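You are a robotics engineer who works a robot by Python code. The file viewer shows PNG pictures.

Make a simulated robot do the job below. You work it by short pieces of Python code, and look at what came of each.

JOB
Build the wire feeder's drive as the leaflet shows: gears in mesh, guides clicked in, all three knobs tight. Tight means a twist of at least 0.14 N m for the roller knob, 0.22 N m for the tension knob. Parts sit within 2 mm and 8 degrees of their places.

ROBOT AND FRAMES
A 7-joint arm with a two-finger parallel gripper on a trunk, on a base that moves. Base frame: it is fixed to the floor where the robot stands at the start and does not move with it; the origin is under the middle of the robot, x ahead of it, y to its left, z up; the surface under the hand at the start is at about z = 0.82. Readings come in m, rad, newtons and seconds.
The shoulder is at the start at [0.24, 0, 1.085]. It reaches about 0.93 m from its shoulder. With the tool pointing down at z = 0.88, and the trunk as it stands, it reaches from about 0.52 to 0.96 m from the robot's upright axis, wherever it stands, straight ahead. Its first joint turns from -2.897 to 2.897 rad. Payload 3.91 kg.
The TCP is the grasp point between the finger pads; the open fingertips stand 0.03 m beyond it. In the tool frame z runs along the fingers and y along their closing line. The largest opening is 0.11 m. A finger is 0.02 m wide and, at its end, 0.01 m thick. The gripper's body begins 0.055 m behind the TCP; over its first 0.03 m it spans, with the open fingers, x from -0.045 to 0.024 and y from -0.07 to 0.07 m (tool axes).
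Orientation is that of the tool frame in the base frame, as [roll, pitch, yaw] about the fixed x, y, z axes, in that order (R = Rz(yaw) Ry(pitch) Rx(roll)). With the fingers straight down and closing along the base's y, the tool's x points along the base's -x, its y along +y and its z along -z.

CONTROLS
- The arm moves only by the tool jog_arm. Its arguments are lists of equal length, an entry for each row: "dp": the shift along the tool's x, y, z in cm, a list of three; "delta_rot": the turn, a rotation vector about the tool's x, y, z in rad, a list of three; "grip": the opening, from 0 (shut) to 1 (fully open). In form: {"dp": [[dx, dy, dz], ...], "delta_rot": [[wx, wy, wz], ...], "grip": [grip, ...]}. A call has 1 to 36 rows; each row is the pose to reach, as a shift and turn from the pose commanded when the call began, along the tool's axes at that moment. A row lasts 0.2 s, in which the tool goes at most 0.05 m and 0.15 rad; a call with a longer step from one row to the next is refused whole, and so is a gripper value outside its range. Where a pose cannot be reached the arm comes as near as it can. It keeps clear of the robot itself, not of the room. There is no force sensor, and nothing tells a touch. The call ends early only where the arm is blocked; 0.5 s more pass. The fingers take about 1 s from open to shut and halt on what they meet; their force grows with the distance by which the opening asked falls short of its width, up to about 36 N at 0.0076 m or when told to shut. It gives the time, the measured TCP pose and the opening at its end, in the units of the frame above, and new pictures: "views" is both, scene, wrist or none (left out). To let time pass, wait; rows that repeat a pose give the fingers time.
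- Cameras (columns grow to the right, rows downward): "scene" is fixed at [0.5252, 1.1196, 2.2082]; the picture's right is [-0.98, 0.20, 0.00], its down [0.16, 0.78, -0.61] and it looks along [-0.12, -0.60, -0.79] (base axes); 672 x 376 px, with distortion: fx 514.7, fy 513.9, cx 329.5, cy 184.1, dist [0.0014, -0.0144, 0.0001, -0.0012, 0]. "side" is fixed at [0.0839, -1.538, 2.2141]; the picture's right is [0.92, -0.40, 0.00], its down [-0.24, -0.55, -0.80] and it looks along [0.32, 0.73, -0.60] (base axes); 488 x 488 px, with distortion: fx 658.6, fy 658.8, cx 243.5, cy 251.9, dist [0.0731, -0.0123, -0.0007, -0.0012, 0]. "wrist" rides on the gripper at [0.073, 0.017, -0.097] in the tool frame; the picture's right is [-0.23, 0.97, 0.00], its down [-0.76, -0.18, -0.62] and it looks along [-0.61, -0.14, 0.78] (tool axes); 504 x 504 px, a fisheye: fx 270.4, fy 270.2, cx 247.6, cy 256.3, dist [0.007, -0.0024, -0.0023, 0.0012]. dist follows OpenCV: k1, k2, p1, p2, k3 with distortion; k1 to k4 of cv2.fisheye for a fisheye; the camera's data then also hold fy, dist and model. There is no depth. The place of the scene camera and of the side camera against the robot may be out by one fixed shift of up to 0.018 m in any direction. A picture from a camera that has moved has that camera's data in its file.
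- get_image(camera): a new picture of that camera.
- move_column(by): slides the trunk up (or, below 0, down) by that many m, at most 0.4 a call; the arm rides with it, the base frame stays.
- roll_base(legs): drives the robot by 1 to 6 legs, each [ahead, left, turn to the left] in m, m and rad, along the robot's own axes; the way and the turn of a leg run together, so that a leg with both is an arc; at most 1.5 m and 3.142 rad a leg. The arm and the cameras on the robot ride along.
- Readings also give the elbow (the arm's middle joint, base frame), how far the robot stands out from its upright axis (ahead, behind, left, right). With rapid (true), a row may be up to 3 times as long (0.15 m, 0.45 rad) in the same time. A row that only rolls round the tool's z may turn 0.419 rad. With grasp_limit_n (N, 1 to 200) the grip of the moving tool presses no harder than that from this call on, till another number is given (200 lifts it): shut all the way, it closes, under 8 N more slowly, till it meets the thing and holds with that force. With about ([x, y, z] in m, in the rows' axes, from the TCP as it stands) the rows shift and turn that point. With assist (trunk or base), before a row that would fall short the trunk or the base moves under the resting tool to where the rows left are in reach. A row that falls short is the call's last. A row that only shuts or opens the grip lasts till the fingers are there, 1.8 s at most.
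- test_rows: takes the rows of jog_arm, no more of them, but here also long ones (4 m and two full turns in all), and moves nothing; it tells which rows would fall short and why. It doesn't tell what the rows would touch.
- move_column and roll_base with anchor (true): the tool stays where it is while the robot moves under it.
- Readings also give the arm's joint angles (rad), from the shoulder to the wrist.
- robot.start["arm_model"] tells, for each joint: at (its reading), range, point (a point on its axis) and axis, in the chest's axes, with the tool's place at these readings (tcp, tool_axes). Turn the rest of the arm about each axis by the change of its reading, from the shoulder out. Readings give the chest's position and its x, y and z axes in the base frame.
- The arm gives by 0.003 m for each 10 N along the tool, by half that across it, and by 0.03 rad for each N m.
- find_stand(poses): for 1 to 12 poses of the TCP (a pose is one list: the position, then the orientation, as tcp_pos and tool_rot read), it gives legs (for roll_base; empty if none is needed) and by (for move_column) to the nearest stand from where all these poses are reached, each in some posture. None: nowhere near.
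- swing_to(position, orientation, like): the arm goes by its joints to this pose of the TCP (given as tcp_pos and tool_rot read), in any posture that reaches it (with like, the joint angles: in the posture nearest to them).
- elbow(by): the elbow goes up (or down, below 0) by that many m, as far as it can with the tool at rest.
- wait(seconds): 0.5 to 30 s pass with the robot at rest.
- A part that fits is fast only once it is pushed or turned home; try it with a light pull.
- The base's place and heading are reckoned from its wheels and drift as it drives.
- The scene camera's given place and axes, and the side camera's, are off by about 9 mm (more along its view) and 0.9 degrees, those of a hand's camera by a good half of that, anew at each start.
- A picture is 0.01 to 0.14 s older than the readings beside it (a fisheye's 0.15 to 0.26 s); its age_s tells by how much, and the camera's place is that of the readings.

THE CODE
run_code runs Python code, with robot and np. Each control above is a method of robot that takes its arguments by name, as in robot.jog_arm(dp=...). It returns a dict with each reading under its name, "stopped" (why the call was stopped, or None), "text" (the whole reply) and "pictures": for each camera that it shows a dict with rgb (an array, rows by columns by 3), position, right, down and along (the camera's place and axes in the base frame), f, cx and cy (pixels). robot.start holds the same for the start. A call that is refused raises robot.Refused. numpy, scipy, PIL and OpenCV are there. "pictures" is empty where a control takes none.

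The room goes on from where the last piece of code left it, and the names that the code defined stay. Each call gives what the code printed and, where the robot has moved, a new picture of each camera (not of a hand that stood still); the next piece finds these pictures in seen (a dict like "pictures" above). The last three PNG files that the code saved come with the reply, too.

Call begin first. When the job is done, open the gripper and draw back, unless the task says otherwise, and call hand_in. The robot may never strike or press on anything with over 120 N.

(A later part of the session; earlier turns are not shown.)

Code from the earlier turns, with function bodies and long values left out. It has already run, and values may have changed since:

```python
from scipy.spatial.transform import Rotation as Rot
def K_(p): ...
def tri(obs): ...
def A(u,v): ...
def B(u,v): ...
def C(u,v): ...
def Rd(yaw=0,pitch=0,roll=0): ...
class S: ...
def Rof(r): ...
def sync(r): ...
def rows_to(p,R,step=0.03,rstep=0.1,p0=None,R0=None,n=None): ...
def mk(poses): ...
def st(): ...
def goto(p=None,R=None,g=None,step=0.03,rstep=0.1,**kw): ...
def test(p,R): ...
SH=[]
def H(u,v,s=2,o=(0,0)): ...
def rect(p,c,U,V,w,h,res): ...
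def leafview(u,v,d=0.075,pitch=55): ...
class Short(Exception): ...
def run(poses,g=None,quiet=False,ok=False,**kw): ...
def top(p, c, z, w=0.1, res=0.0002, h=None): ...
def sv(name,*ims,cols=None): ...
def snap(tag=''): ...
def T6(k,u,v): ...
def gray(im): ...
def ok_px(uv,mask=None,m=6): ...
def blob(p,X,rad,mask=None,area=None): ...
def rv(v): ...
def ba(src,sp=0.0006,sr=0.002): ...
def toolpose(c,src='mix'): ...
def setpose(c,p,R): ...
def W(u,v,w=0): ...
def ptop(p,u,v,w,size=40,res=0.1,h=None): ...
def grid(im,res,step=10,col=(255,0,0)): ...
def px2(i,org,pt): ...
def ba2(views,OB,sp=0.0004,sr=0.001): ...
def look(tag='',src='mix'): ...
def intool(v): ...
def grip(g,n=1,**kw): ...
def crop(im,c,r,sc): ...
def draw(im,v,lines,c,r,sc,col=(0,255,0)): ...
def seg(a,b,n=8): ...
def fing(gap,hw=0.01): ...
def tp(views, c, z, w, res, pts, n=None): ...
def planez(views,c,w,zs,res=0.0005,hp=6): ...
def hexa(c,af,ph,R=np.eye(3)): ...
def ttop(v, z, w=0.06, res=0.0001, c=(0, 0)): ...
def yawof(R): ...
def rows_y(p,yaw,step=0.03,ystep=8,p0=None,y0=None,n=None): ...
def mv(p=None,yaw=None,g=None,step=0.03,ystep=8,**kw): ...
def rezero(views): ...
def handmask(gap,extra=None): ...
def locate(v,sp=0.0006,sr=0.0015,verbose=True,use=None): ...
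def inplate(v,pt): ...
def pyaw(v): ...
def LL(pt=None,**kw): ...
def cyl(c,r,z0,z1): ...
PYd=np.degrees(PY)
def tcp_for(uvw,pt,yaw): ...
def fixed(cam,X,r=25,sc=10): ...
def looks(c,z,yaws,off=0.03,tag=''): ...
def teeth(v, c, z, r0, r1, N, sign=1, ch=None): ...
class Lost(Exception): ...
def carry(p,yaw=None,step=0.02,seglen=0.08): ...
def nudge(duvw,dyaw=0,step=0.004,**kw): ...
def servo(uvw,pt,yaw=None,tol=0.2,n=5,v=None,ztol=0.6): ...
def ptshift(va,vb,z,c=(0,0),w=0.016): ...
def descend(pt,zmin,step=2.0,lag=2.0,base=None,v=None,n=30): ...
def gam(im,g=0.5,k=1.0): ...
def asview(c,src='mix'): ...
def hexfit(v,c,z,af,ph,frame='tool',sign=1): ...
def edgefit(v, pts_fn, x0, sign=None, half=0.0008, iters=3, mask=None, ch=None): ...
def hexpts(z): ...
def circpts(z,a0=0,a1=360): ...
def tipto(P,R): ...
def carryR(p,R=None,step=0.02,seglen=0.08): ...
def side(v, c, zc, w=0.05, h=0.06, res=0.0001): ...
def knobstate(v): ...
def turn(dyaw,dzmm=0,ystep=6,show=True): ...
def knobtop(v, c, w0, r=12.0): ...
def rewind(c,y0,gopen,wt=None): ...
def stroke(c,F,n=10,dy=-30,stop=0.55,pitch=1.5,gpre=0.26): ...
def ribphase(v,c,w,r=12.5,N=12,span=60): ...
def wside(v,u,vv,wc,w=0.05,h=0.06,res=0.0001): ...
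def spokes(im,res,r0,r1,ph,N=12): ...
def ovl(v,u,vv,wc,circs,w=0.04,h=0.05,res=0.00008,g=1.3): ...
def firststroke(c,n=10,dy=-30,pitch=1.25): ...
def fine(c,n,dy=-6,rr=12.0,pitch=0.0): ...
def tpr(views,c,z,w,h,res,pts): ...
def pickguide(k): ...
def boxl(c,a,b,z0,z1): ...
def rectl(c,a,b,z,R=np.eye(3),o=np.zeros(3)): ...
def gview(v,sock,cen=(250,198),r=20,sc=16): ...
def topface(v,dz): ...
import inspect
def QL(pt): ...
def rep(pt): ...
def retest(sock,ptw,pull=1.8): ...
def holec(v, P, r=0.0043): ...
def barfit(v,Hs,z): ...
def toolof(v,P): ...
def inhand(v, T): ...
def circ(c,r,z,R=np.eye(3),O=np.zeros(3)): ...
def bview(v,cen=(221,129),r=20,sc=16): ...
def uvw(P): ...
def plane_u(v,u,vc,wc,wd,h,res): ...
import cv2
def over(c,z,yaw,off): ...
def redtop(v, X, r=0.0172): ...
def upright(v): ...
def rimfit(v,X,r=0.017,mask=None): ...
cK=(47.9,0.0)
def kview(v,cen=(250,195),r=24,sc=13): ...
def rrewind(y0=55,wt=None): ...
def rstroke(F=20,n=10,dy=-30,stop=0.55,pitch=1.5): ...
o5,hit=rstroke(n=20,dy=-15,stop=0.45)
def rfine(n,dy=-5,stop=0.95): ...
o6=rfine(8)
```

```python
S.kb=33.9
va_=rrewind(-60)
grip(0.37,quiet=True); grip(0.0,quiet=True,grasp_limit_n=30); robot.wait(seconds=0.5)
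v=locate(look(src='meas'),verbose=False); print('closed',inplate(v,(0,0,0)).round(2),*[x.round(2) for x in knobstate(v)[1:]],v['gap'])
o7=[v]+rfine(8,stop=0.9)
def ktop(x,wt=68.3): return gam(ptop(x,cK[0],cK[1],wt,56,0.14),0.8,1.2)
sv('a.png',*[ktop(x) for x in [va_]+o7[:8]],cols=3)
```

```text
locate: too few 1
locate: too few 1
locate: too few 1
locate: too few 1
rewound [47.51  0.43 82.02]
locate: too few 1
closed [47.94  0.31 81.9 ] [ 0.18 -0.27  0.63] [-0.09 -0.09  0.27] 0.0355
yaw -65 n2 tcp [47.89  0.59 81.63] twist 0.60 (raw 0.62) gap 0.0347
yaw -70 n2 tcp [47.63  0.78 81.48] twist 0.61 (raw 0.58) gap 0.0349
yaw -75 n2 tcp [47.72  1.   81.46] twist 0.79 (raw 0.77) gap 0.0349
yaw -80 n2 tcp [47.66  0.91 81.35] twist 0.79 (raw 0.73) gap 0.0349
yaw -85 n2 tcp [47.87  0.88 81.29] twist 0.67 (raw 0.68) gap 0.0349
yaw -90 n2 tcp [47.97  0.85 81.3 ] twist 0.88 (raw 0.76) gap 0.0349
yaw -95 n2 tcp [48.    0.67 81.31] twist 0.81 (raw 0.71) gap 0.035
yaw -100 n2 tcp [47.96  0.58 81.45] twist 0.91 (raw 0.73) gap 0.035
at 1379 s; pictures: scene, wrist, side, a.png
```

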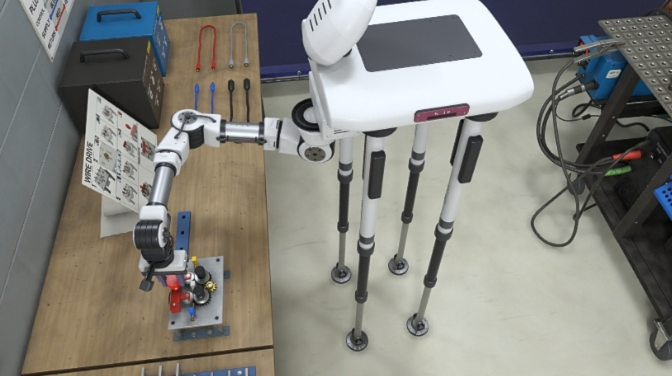

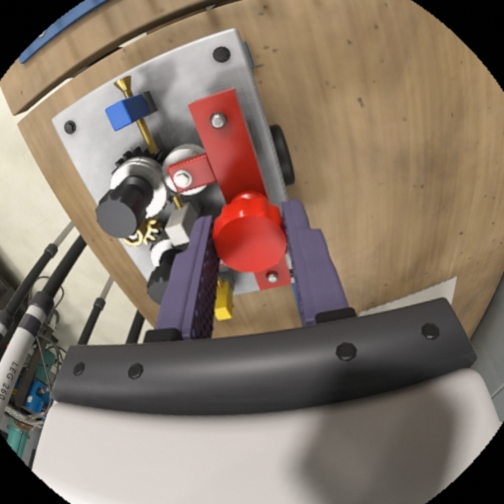

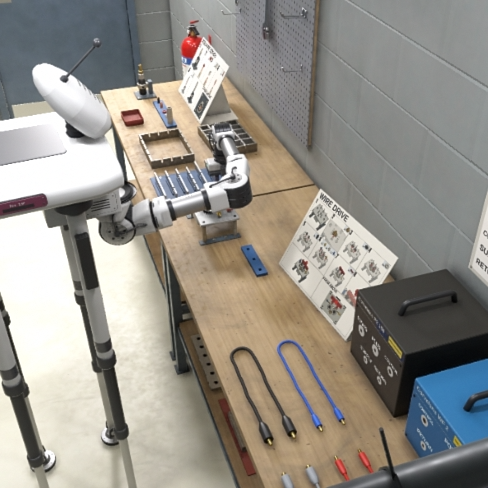

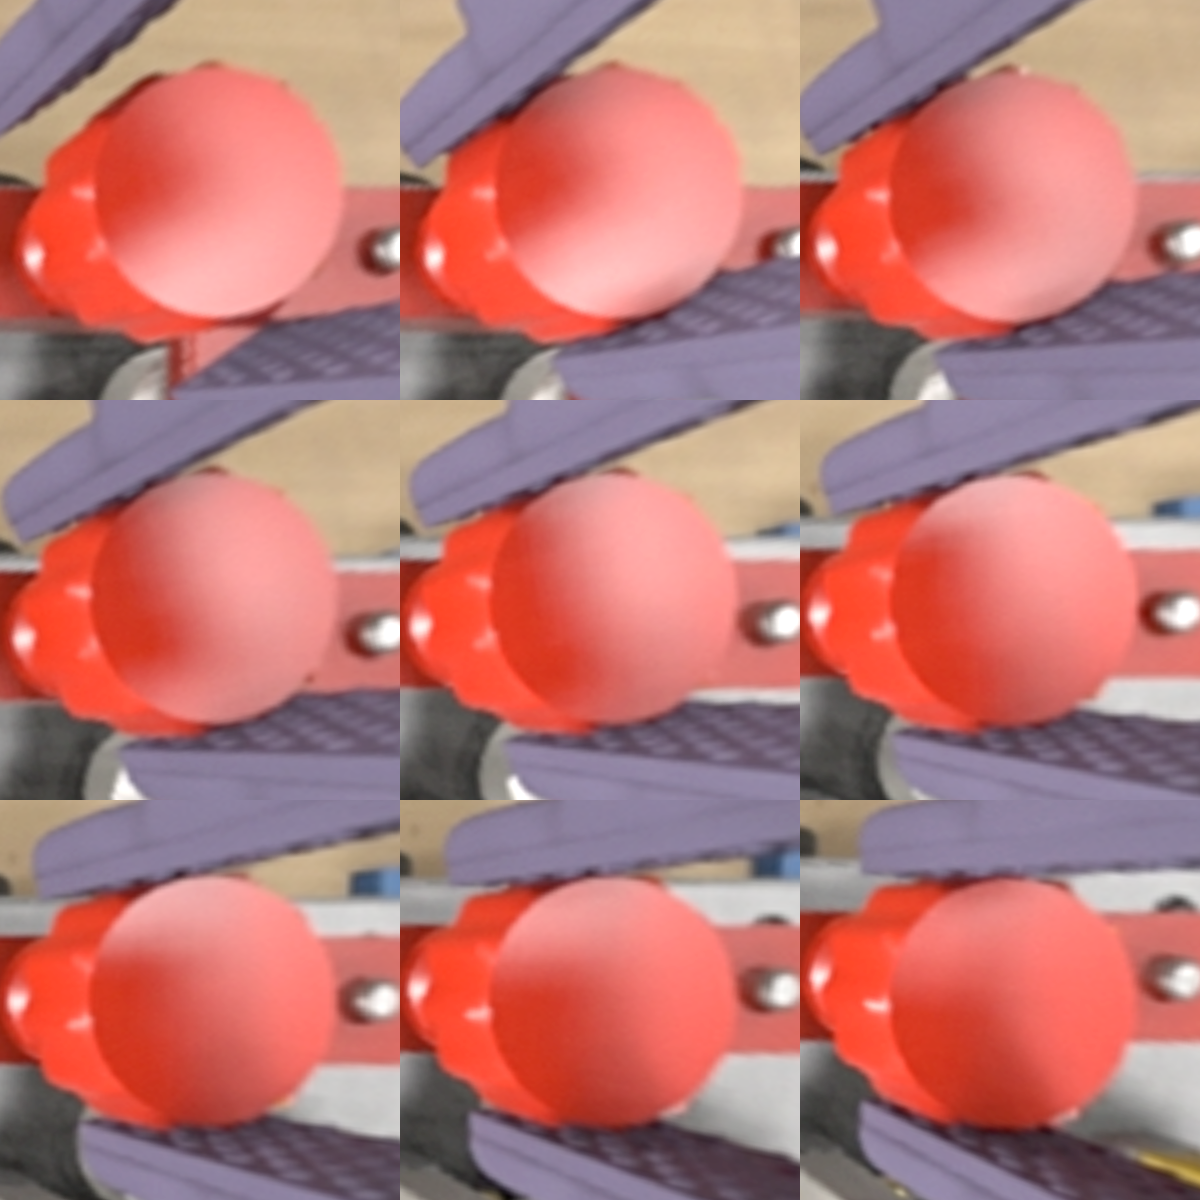

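```python
grip(0.45,quiet=True)
v=LL(); f1=v
nudge((0,0,15),step=0.005); nudge((0,0,25),step=0.012)
grip(0.9,quiet=True)
F=[f1]
for (u_,v_,w_,yaw) in [(48,10,122,-94.5),(100,0,118,-184.5),(48,-15,118,-245)]:
    mv(W(u_,v_,w_),yaw,quiet=True); F.append(LL())
sv('a.png',*[ktop(x,69) for x in F],cols=2)
```

```text
loc [1, 2] res px 0.01 true-cmd [-0.82 -0.79  0.32] [-0.01 -0.3  -0.22]
  loc [1, 2] res px 0.03 true-cmd [-0.   -0.99 -0.02] [-0.18 -0.16  0.08]
  loc [0, 1] res px 0.06 true-cmd [-0.48 -1.41  1.1 ] [-0.29  0.1  -0.11]
  loc [0, 3] res px 0.07 true-cmd [-1.22 -1.7   0.65] [-0.21 -0.26 -0.21]
at 1390 s; pictures: scene, wrist, side, a.png
```

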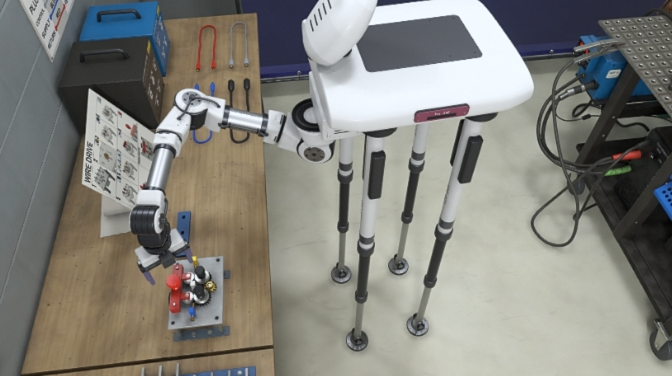

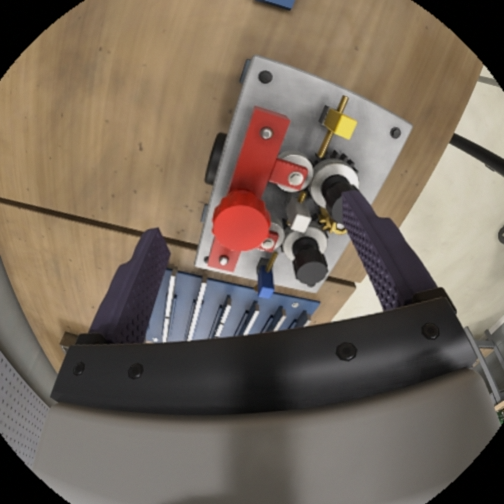

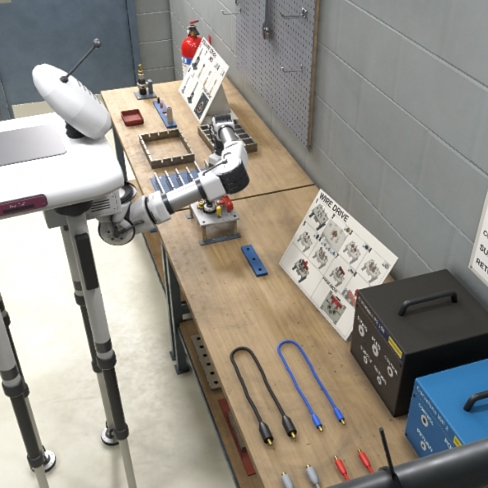

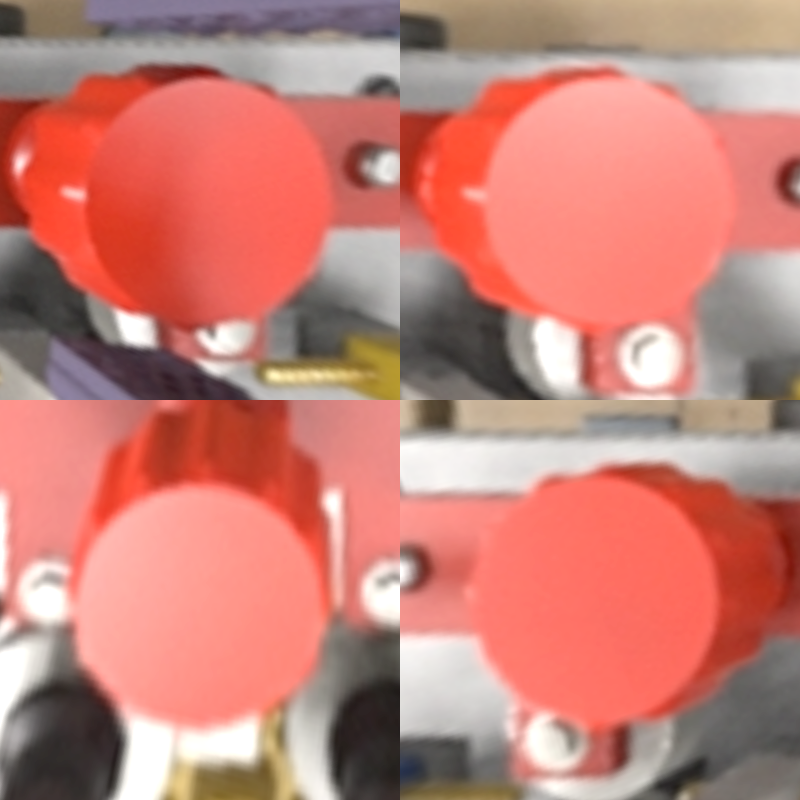

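```python
mv(W(100,0,125),-184.5,quiet=True)
Rt=Rd(-184.5,40); print(Rt.round(2)); print(test(W(112,0,85),Rt))
if Rt[0,2]<-0.5 and 'every' in str(test(W(112,0,85),Rt)):
    goto(W(115,0,115),Rt); goto(W(112,0,82),Rt,step=0.015)
    v=LL(); sb=v
    sv('a.png',gam(plane_u(v,48,0,35,190,100,0.15),0.75,1.15))
```

```text
[[ 0.76 -0.08 -0.64]
 [-0.06 -1.    0.05]
 [-0.64  0.   -0.77]]
every row is in reach
t1394 tcp [0.8762 0.3614 1.0254] err mm [ 0.3 -0.5  0.9] deg [-0.25 -0.1   0.01] gap 0.0986 q [-0.06  1.75 -1.83  0.68 -0.73  2.02  0.92]
t1395 tcp [0.8724 0.3619 0.9929] err mm [-0.5 -0.2  1.4] deg [-0.25 -0.1   0.01] gap 0.0986 q [-0.05  1.72 -1.87  0.73 -0.72  1.95  0.91]
locate: too few 0
at 1396 s; pictures: scene, wrist, side, a.png
```

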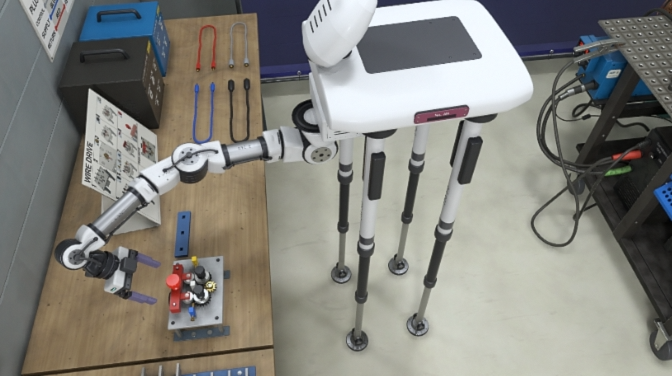

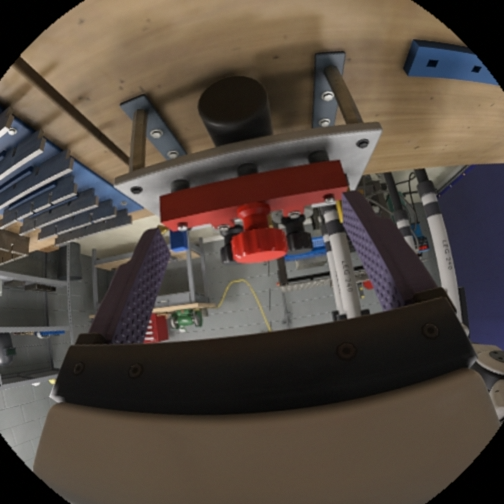

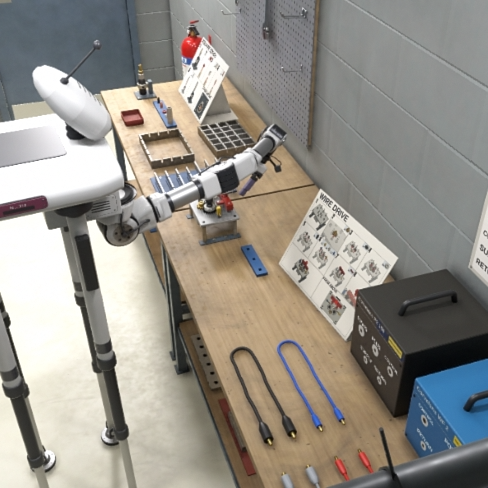

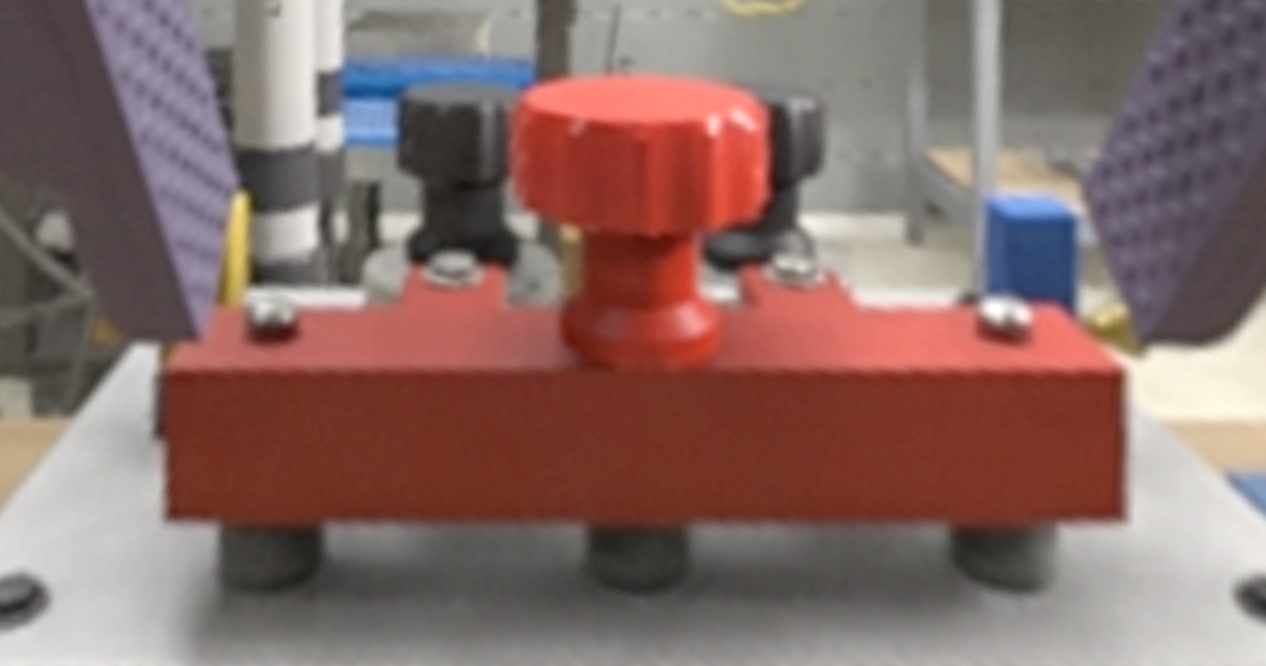

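```python
goto(W(118,0,125),Rt,step=0.015); goto(W(100,0,135),Rd(-184.5)); S.yaw=-184.5
print([(i,s['tag'],np.round(s['tcp'],2).tolist()) for i,s in enumerate(SH[:30])])
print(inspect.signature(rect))
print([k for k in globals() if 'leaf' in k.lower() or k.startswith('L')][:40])
```

```text
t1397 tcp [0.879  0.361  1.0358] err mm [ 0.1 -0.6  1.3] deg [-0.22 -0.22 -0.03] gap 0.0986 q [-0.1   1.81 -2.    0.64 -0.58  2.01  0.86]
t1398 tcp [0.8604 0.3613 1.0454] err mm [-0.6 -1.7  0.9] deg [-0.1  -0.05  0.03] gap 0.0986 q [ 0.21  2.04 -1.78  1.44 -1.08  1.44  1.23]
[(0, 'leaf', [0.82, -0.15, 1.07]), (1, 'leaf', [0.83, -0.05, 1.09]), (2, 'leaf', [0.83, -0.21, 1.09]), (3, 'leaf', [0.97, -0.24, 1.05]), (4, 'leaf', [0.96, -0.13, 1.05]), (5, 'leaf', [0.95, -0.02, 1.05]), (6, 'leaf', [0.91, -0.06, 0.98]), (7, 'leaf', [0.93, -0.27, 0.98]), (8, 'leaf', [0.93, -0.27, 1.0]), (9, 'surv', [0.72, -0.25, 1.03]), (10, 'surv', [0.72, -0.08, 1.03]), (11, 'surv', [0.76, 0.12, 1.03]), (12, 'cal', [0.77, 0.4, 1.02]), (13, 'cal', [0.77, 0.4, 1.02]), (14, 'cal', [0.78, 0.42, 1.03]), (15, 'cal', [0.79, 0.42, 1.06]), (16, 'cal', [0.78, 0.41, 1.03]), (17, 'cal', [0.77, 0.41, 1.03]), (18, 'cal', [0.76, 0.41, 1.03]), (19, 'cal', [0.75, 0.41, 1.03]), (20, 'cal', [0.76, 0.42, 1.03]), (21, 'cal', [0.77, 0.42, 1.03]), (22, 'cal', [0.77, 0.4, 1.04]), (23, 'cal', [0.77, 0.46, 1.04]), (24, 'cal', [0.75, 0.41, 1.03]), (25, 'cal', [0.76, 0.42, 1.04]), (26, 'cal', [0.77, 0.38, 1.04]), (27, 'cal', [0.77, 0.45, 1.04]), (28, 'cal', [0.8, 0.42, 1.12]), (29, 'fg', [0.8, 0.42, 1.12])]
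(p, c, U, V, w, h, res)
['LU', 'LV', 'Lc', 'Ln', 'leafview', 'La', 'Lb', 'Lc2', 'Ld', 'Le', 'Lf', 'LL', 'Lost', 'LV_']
at 1398 s; pictures: scene, wrist, side
```

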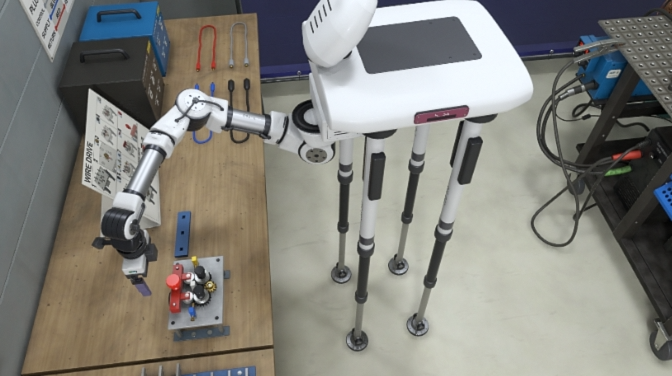

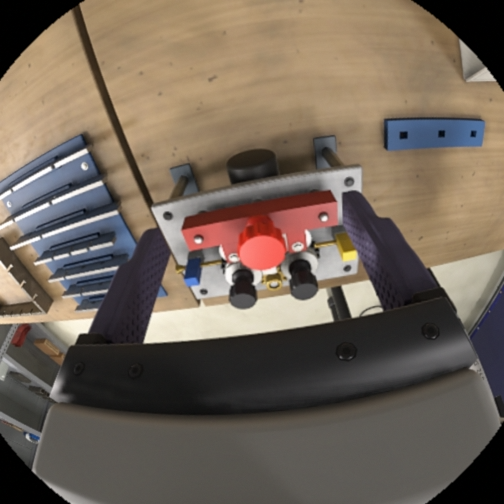

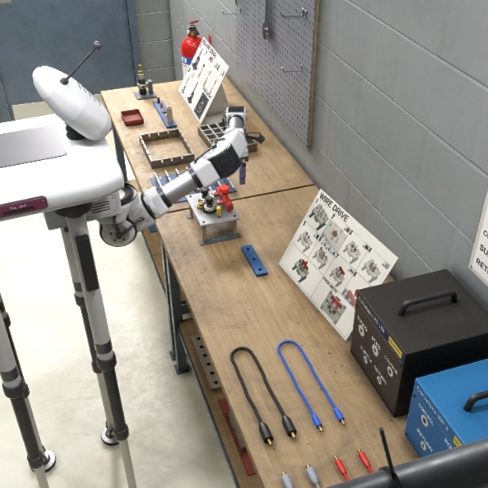

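```python
mv(W(30,0,150),-90,quiet=True); mv(W(-15,0,135),PYd,g=1.0,quiet=True)
v=LL(); fv=v
sv('a.png',gam(ptop(v,10,0,20,230,0.2,h=170),0.8,1.1))
sv('b.png',*[cv2.resize(SH[i]['rgb'],None,fx=1.5,fy=1.5,interpolation=cv2.INTER_CUBIC) for i in (6,8)],cols=2)
```

```text
loc [0, 1, 3] res px 0.04 true-cmd [-0.69 -0.32 -0.31] [-0.35  0.25 -0.07]
at 1404 s; pictures: scene, wrist, side, a.png, b.png
```

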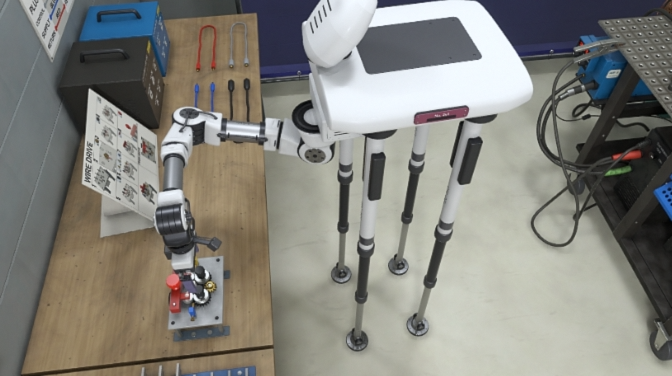

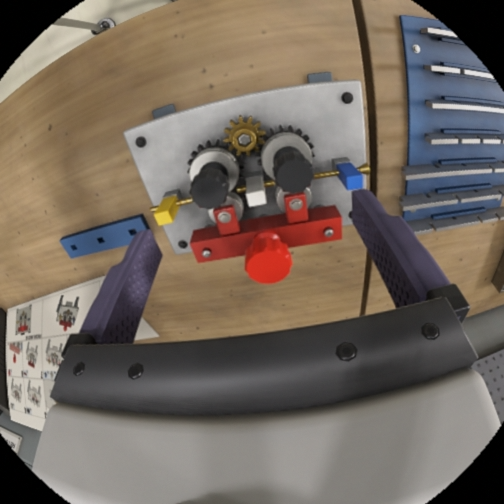

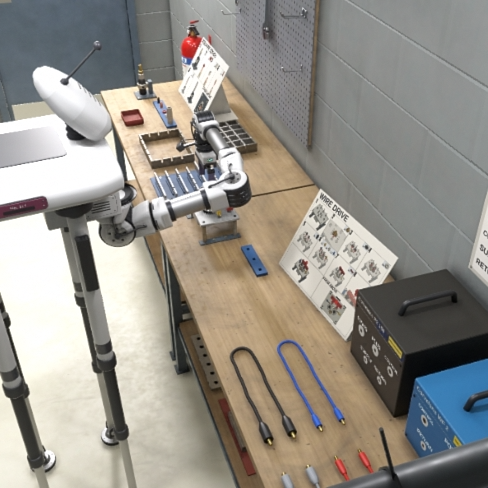

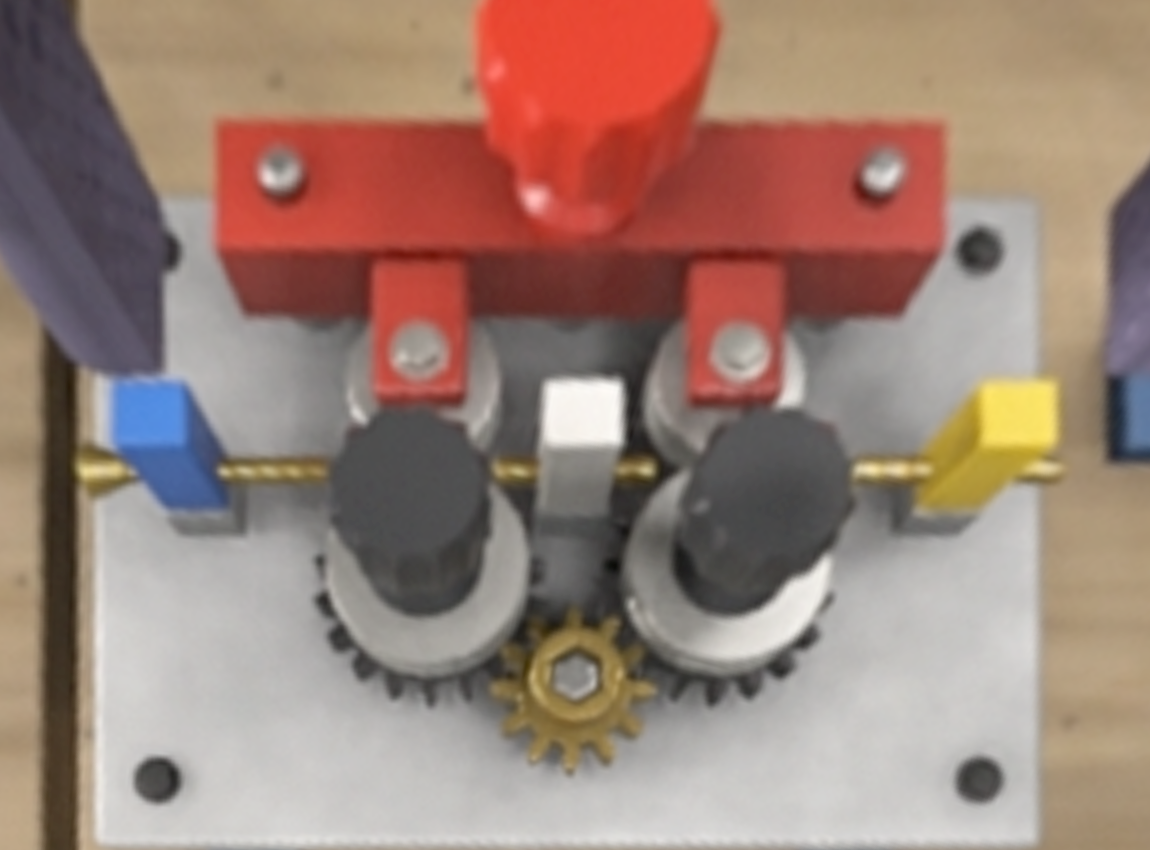

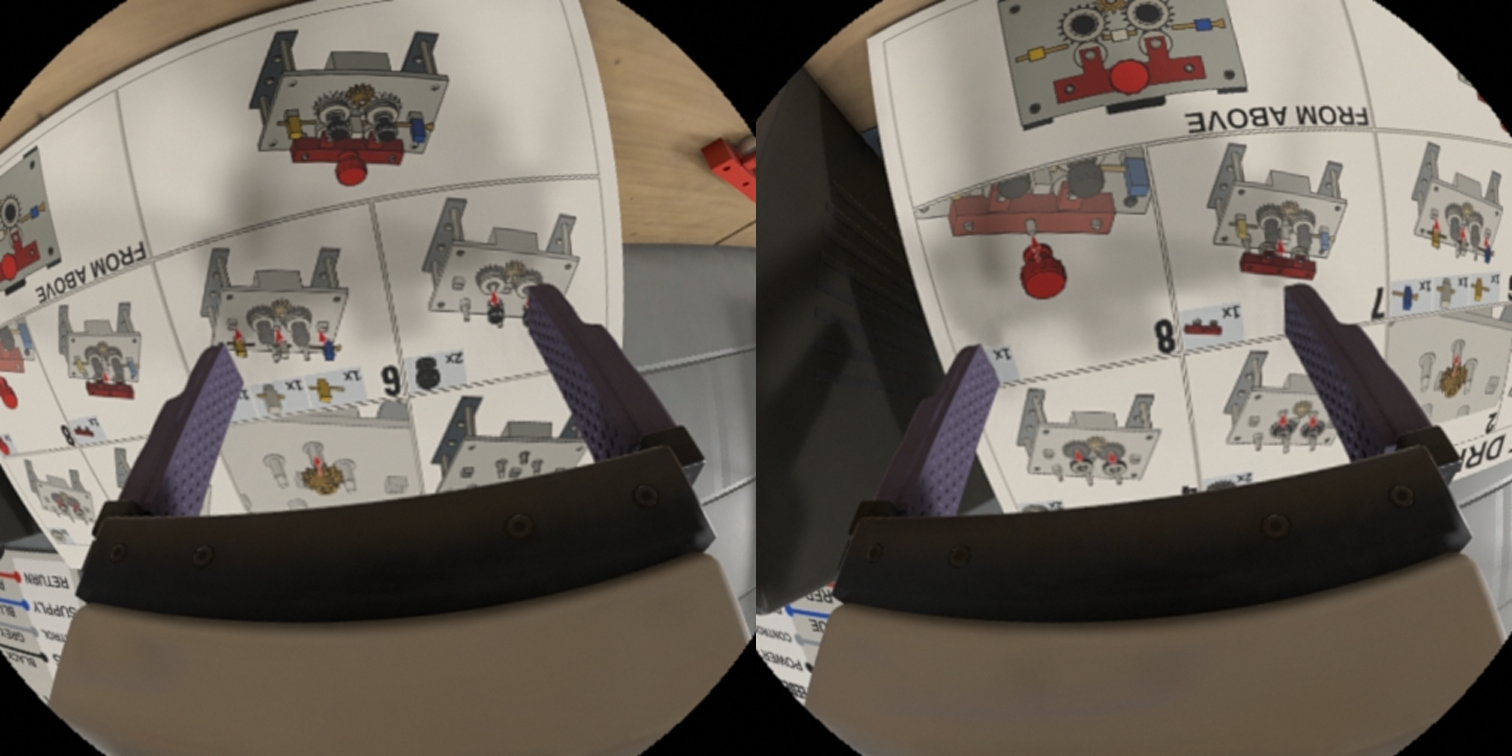

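```python
mv(S.p+[0,0,0.05],step=0.02,quiet=True)
p=np.array([0.70,0.10,1.10]); print(test(p,Rd(-30)))
mv(p,-30,g=1.0)
robot.wait(seconds=1.0)
sc_=robot.get_image(camera='scene')['pictures']['scene']['rgb']
sv('a.png',crop(sc_,(196,295),55,8))
```

```text
every row is in reach
t1408 tcp [0.6973 0.0993 1.1008] err mm [-2.7 -0.7  0.8] deg [ 0.14 -0.28  0.17] gap 0.1096 q [ 1.14  1.84 -1.14  2.22 -1.1   1.72 -1.44]
at 1409 s; pictures: scene, wrist, side, a.png
```

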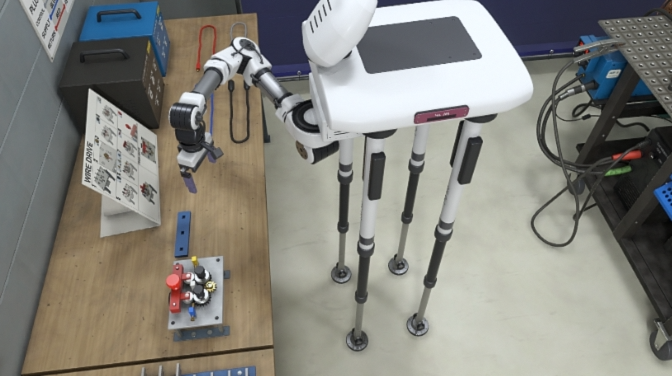

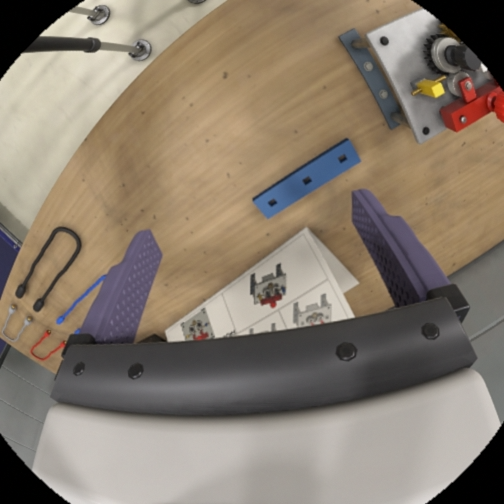

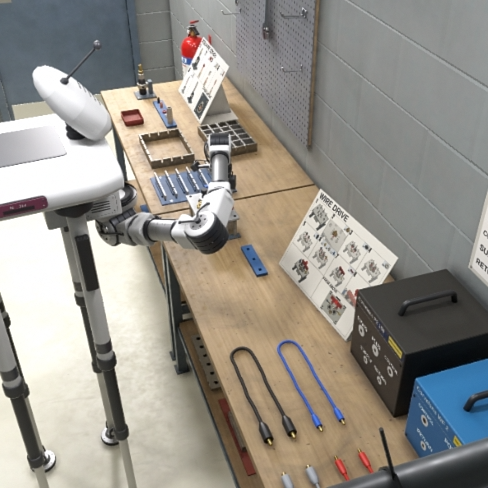

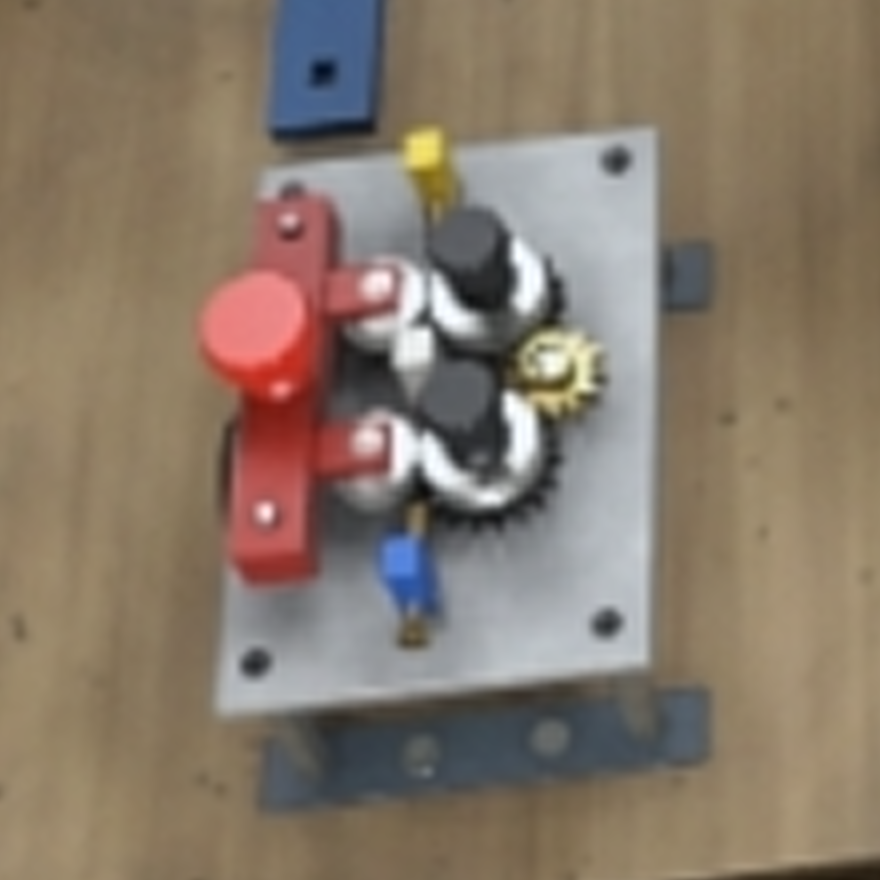

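Request:
hand_in()

```text
Handed in.
```

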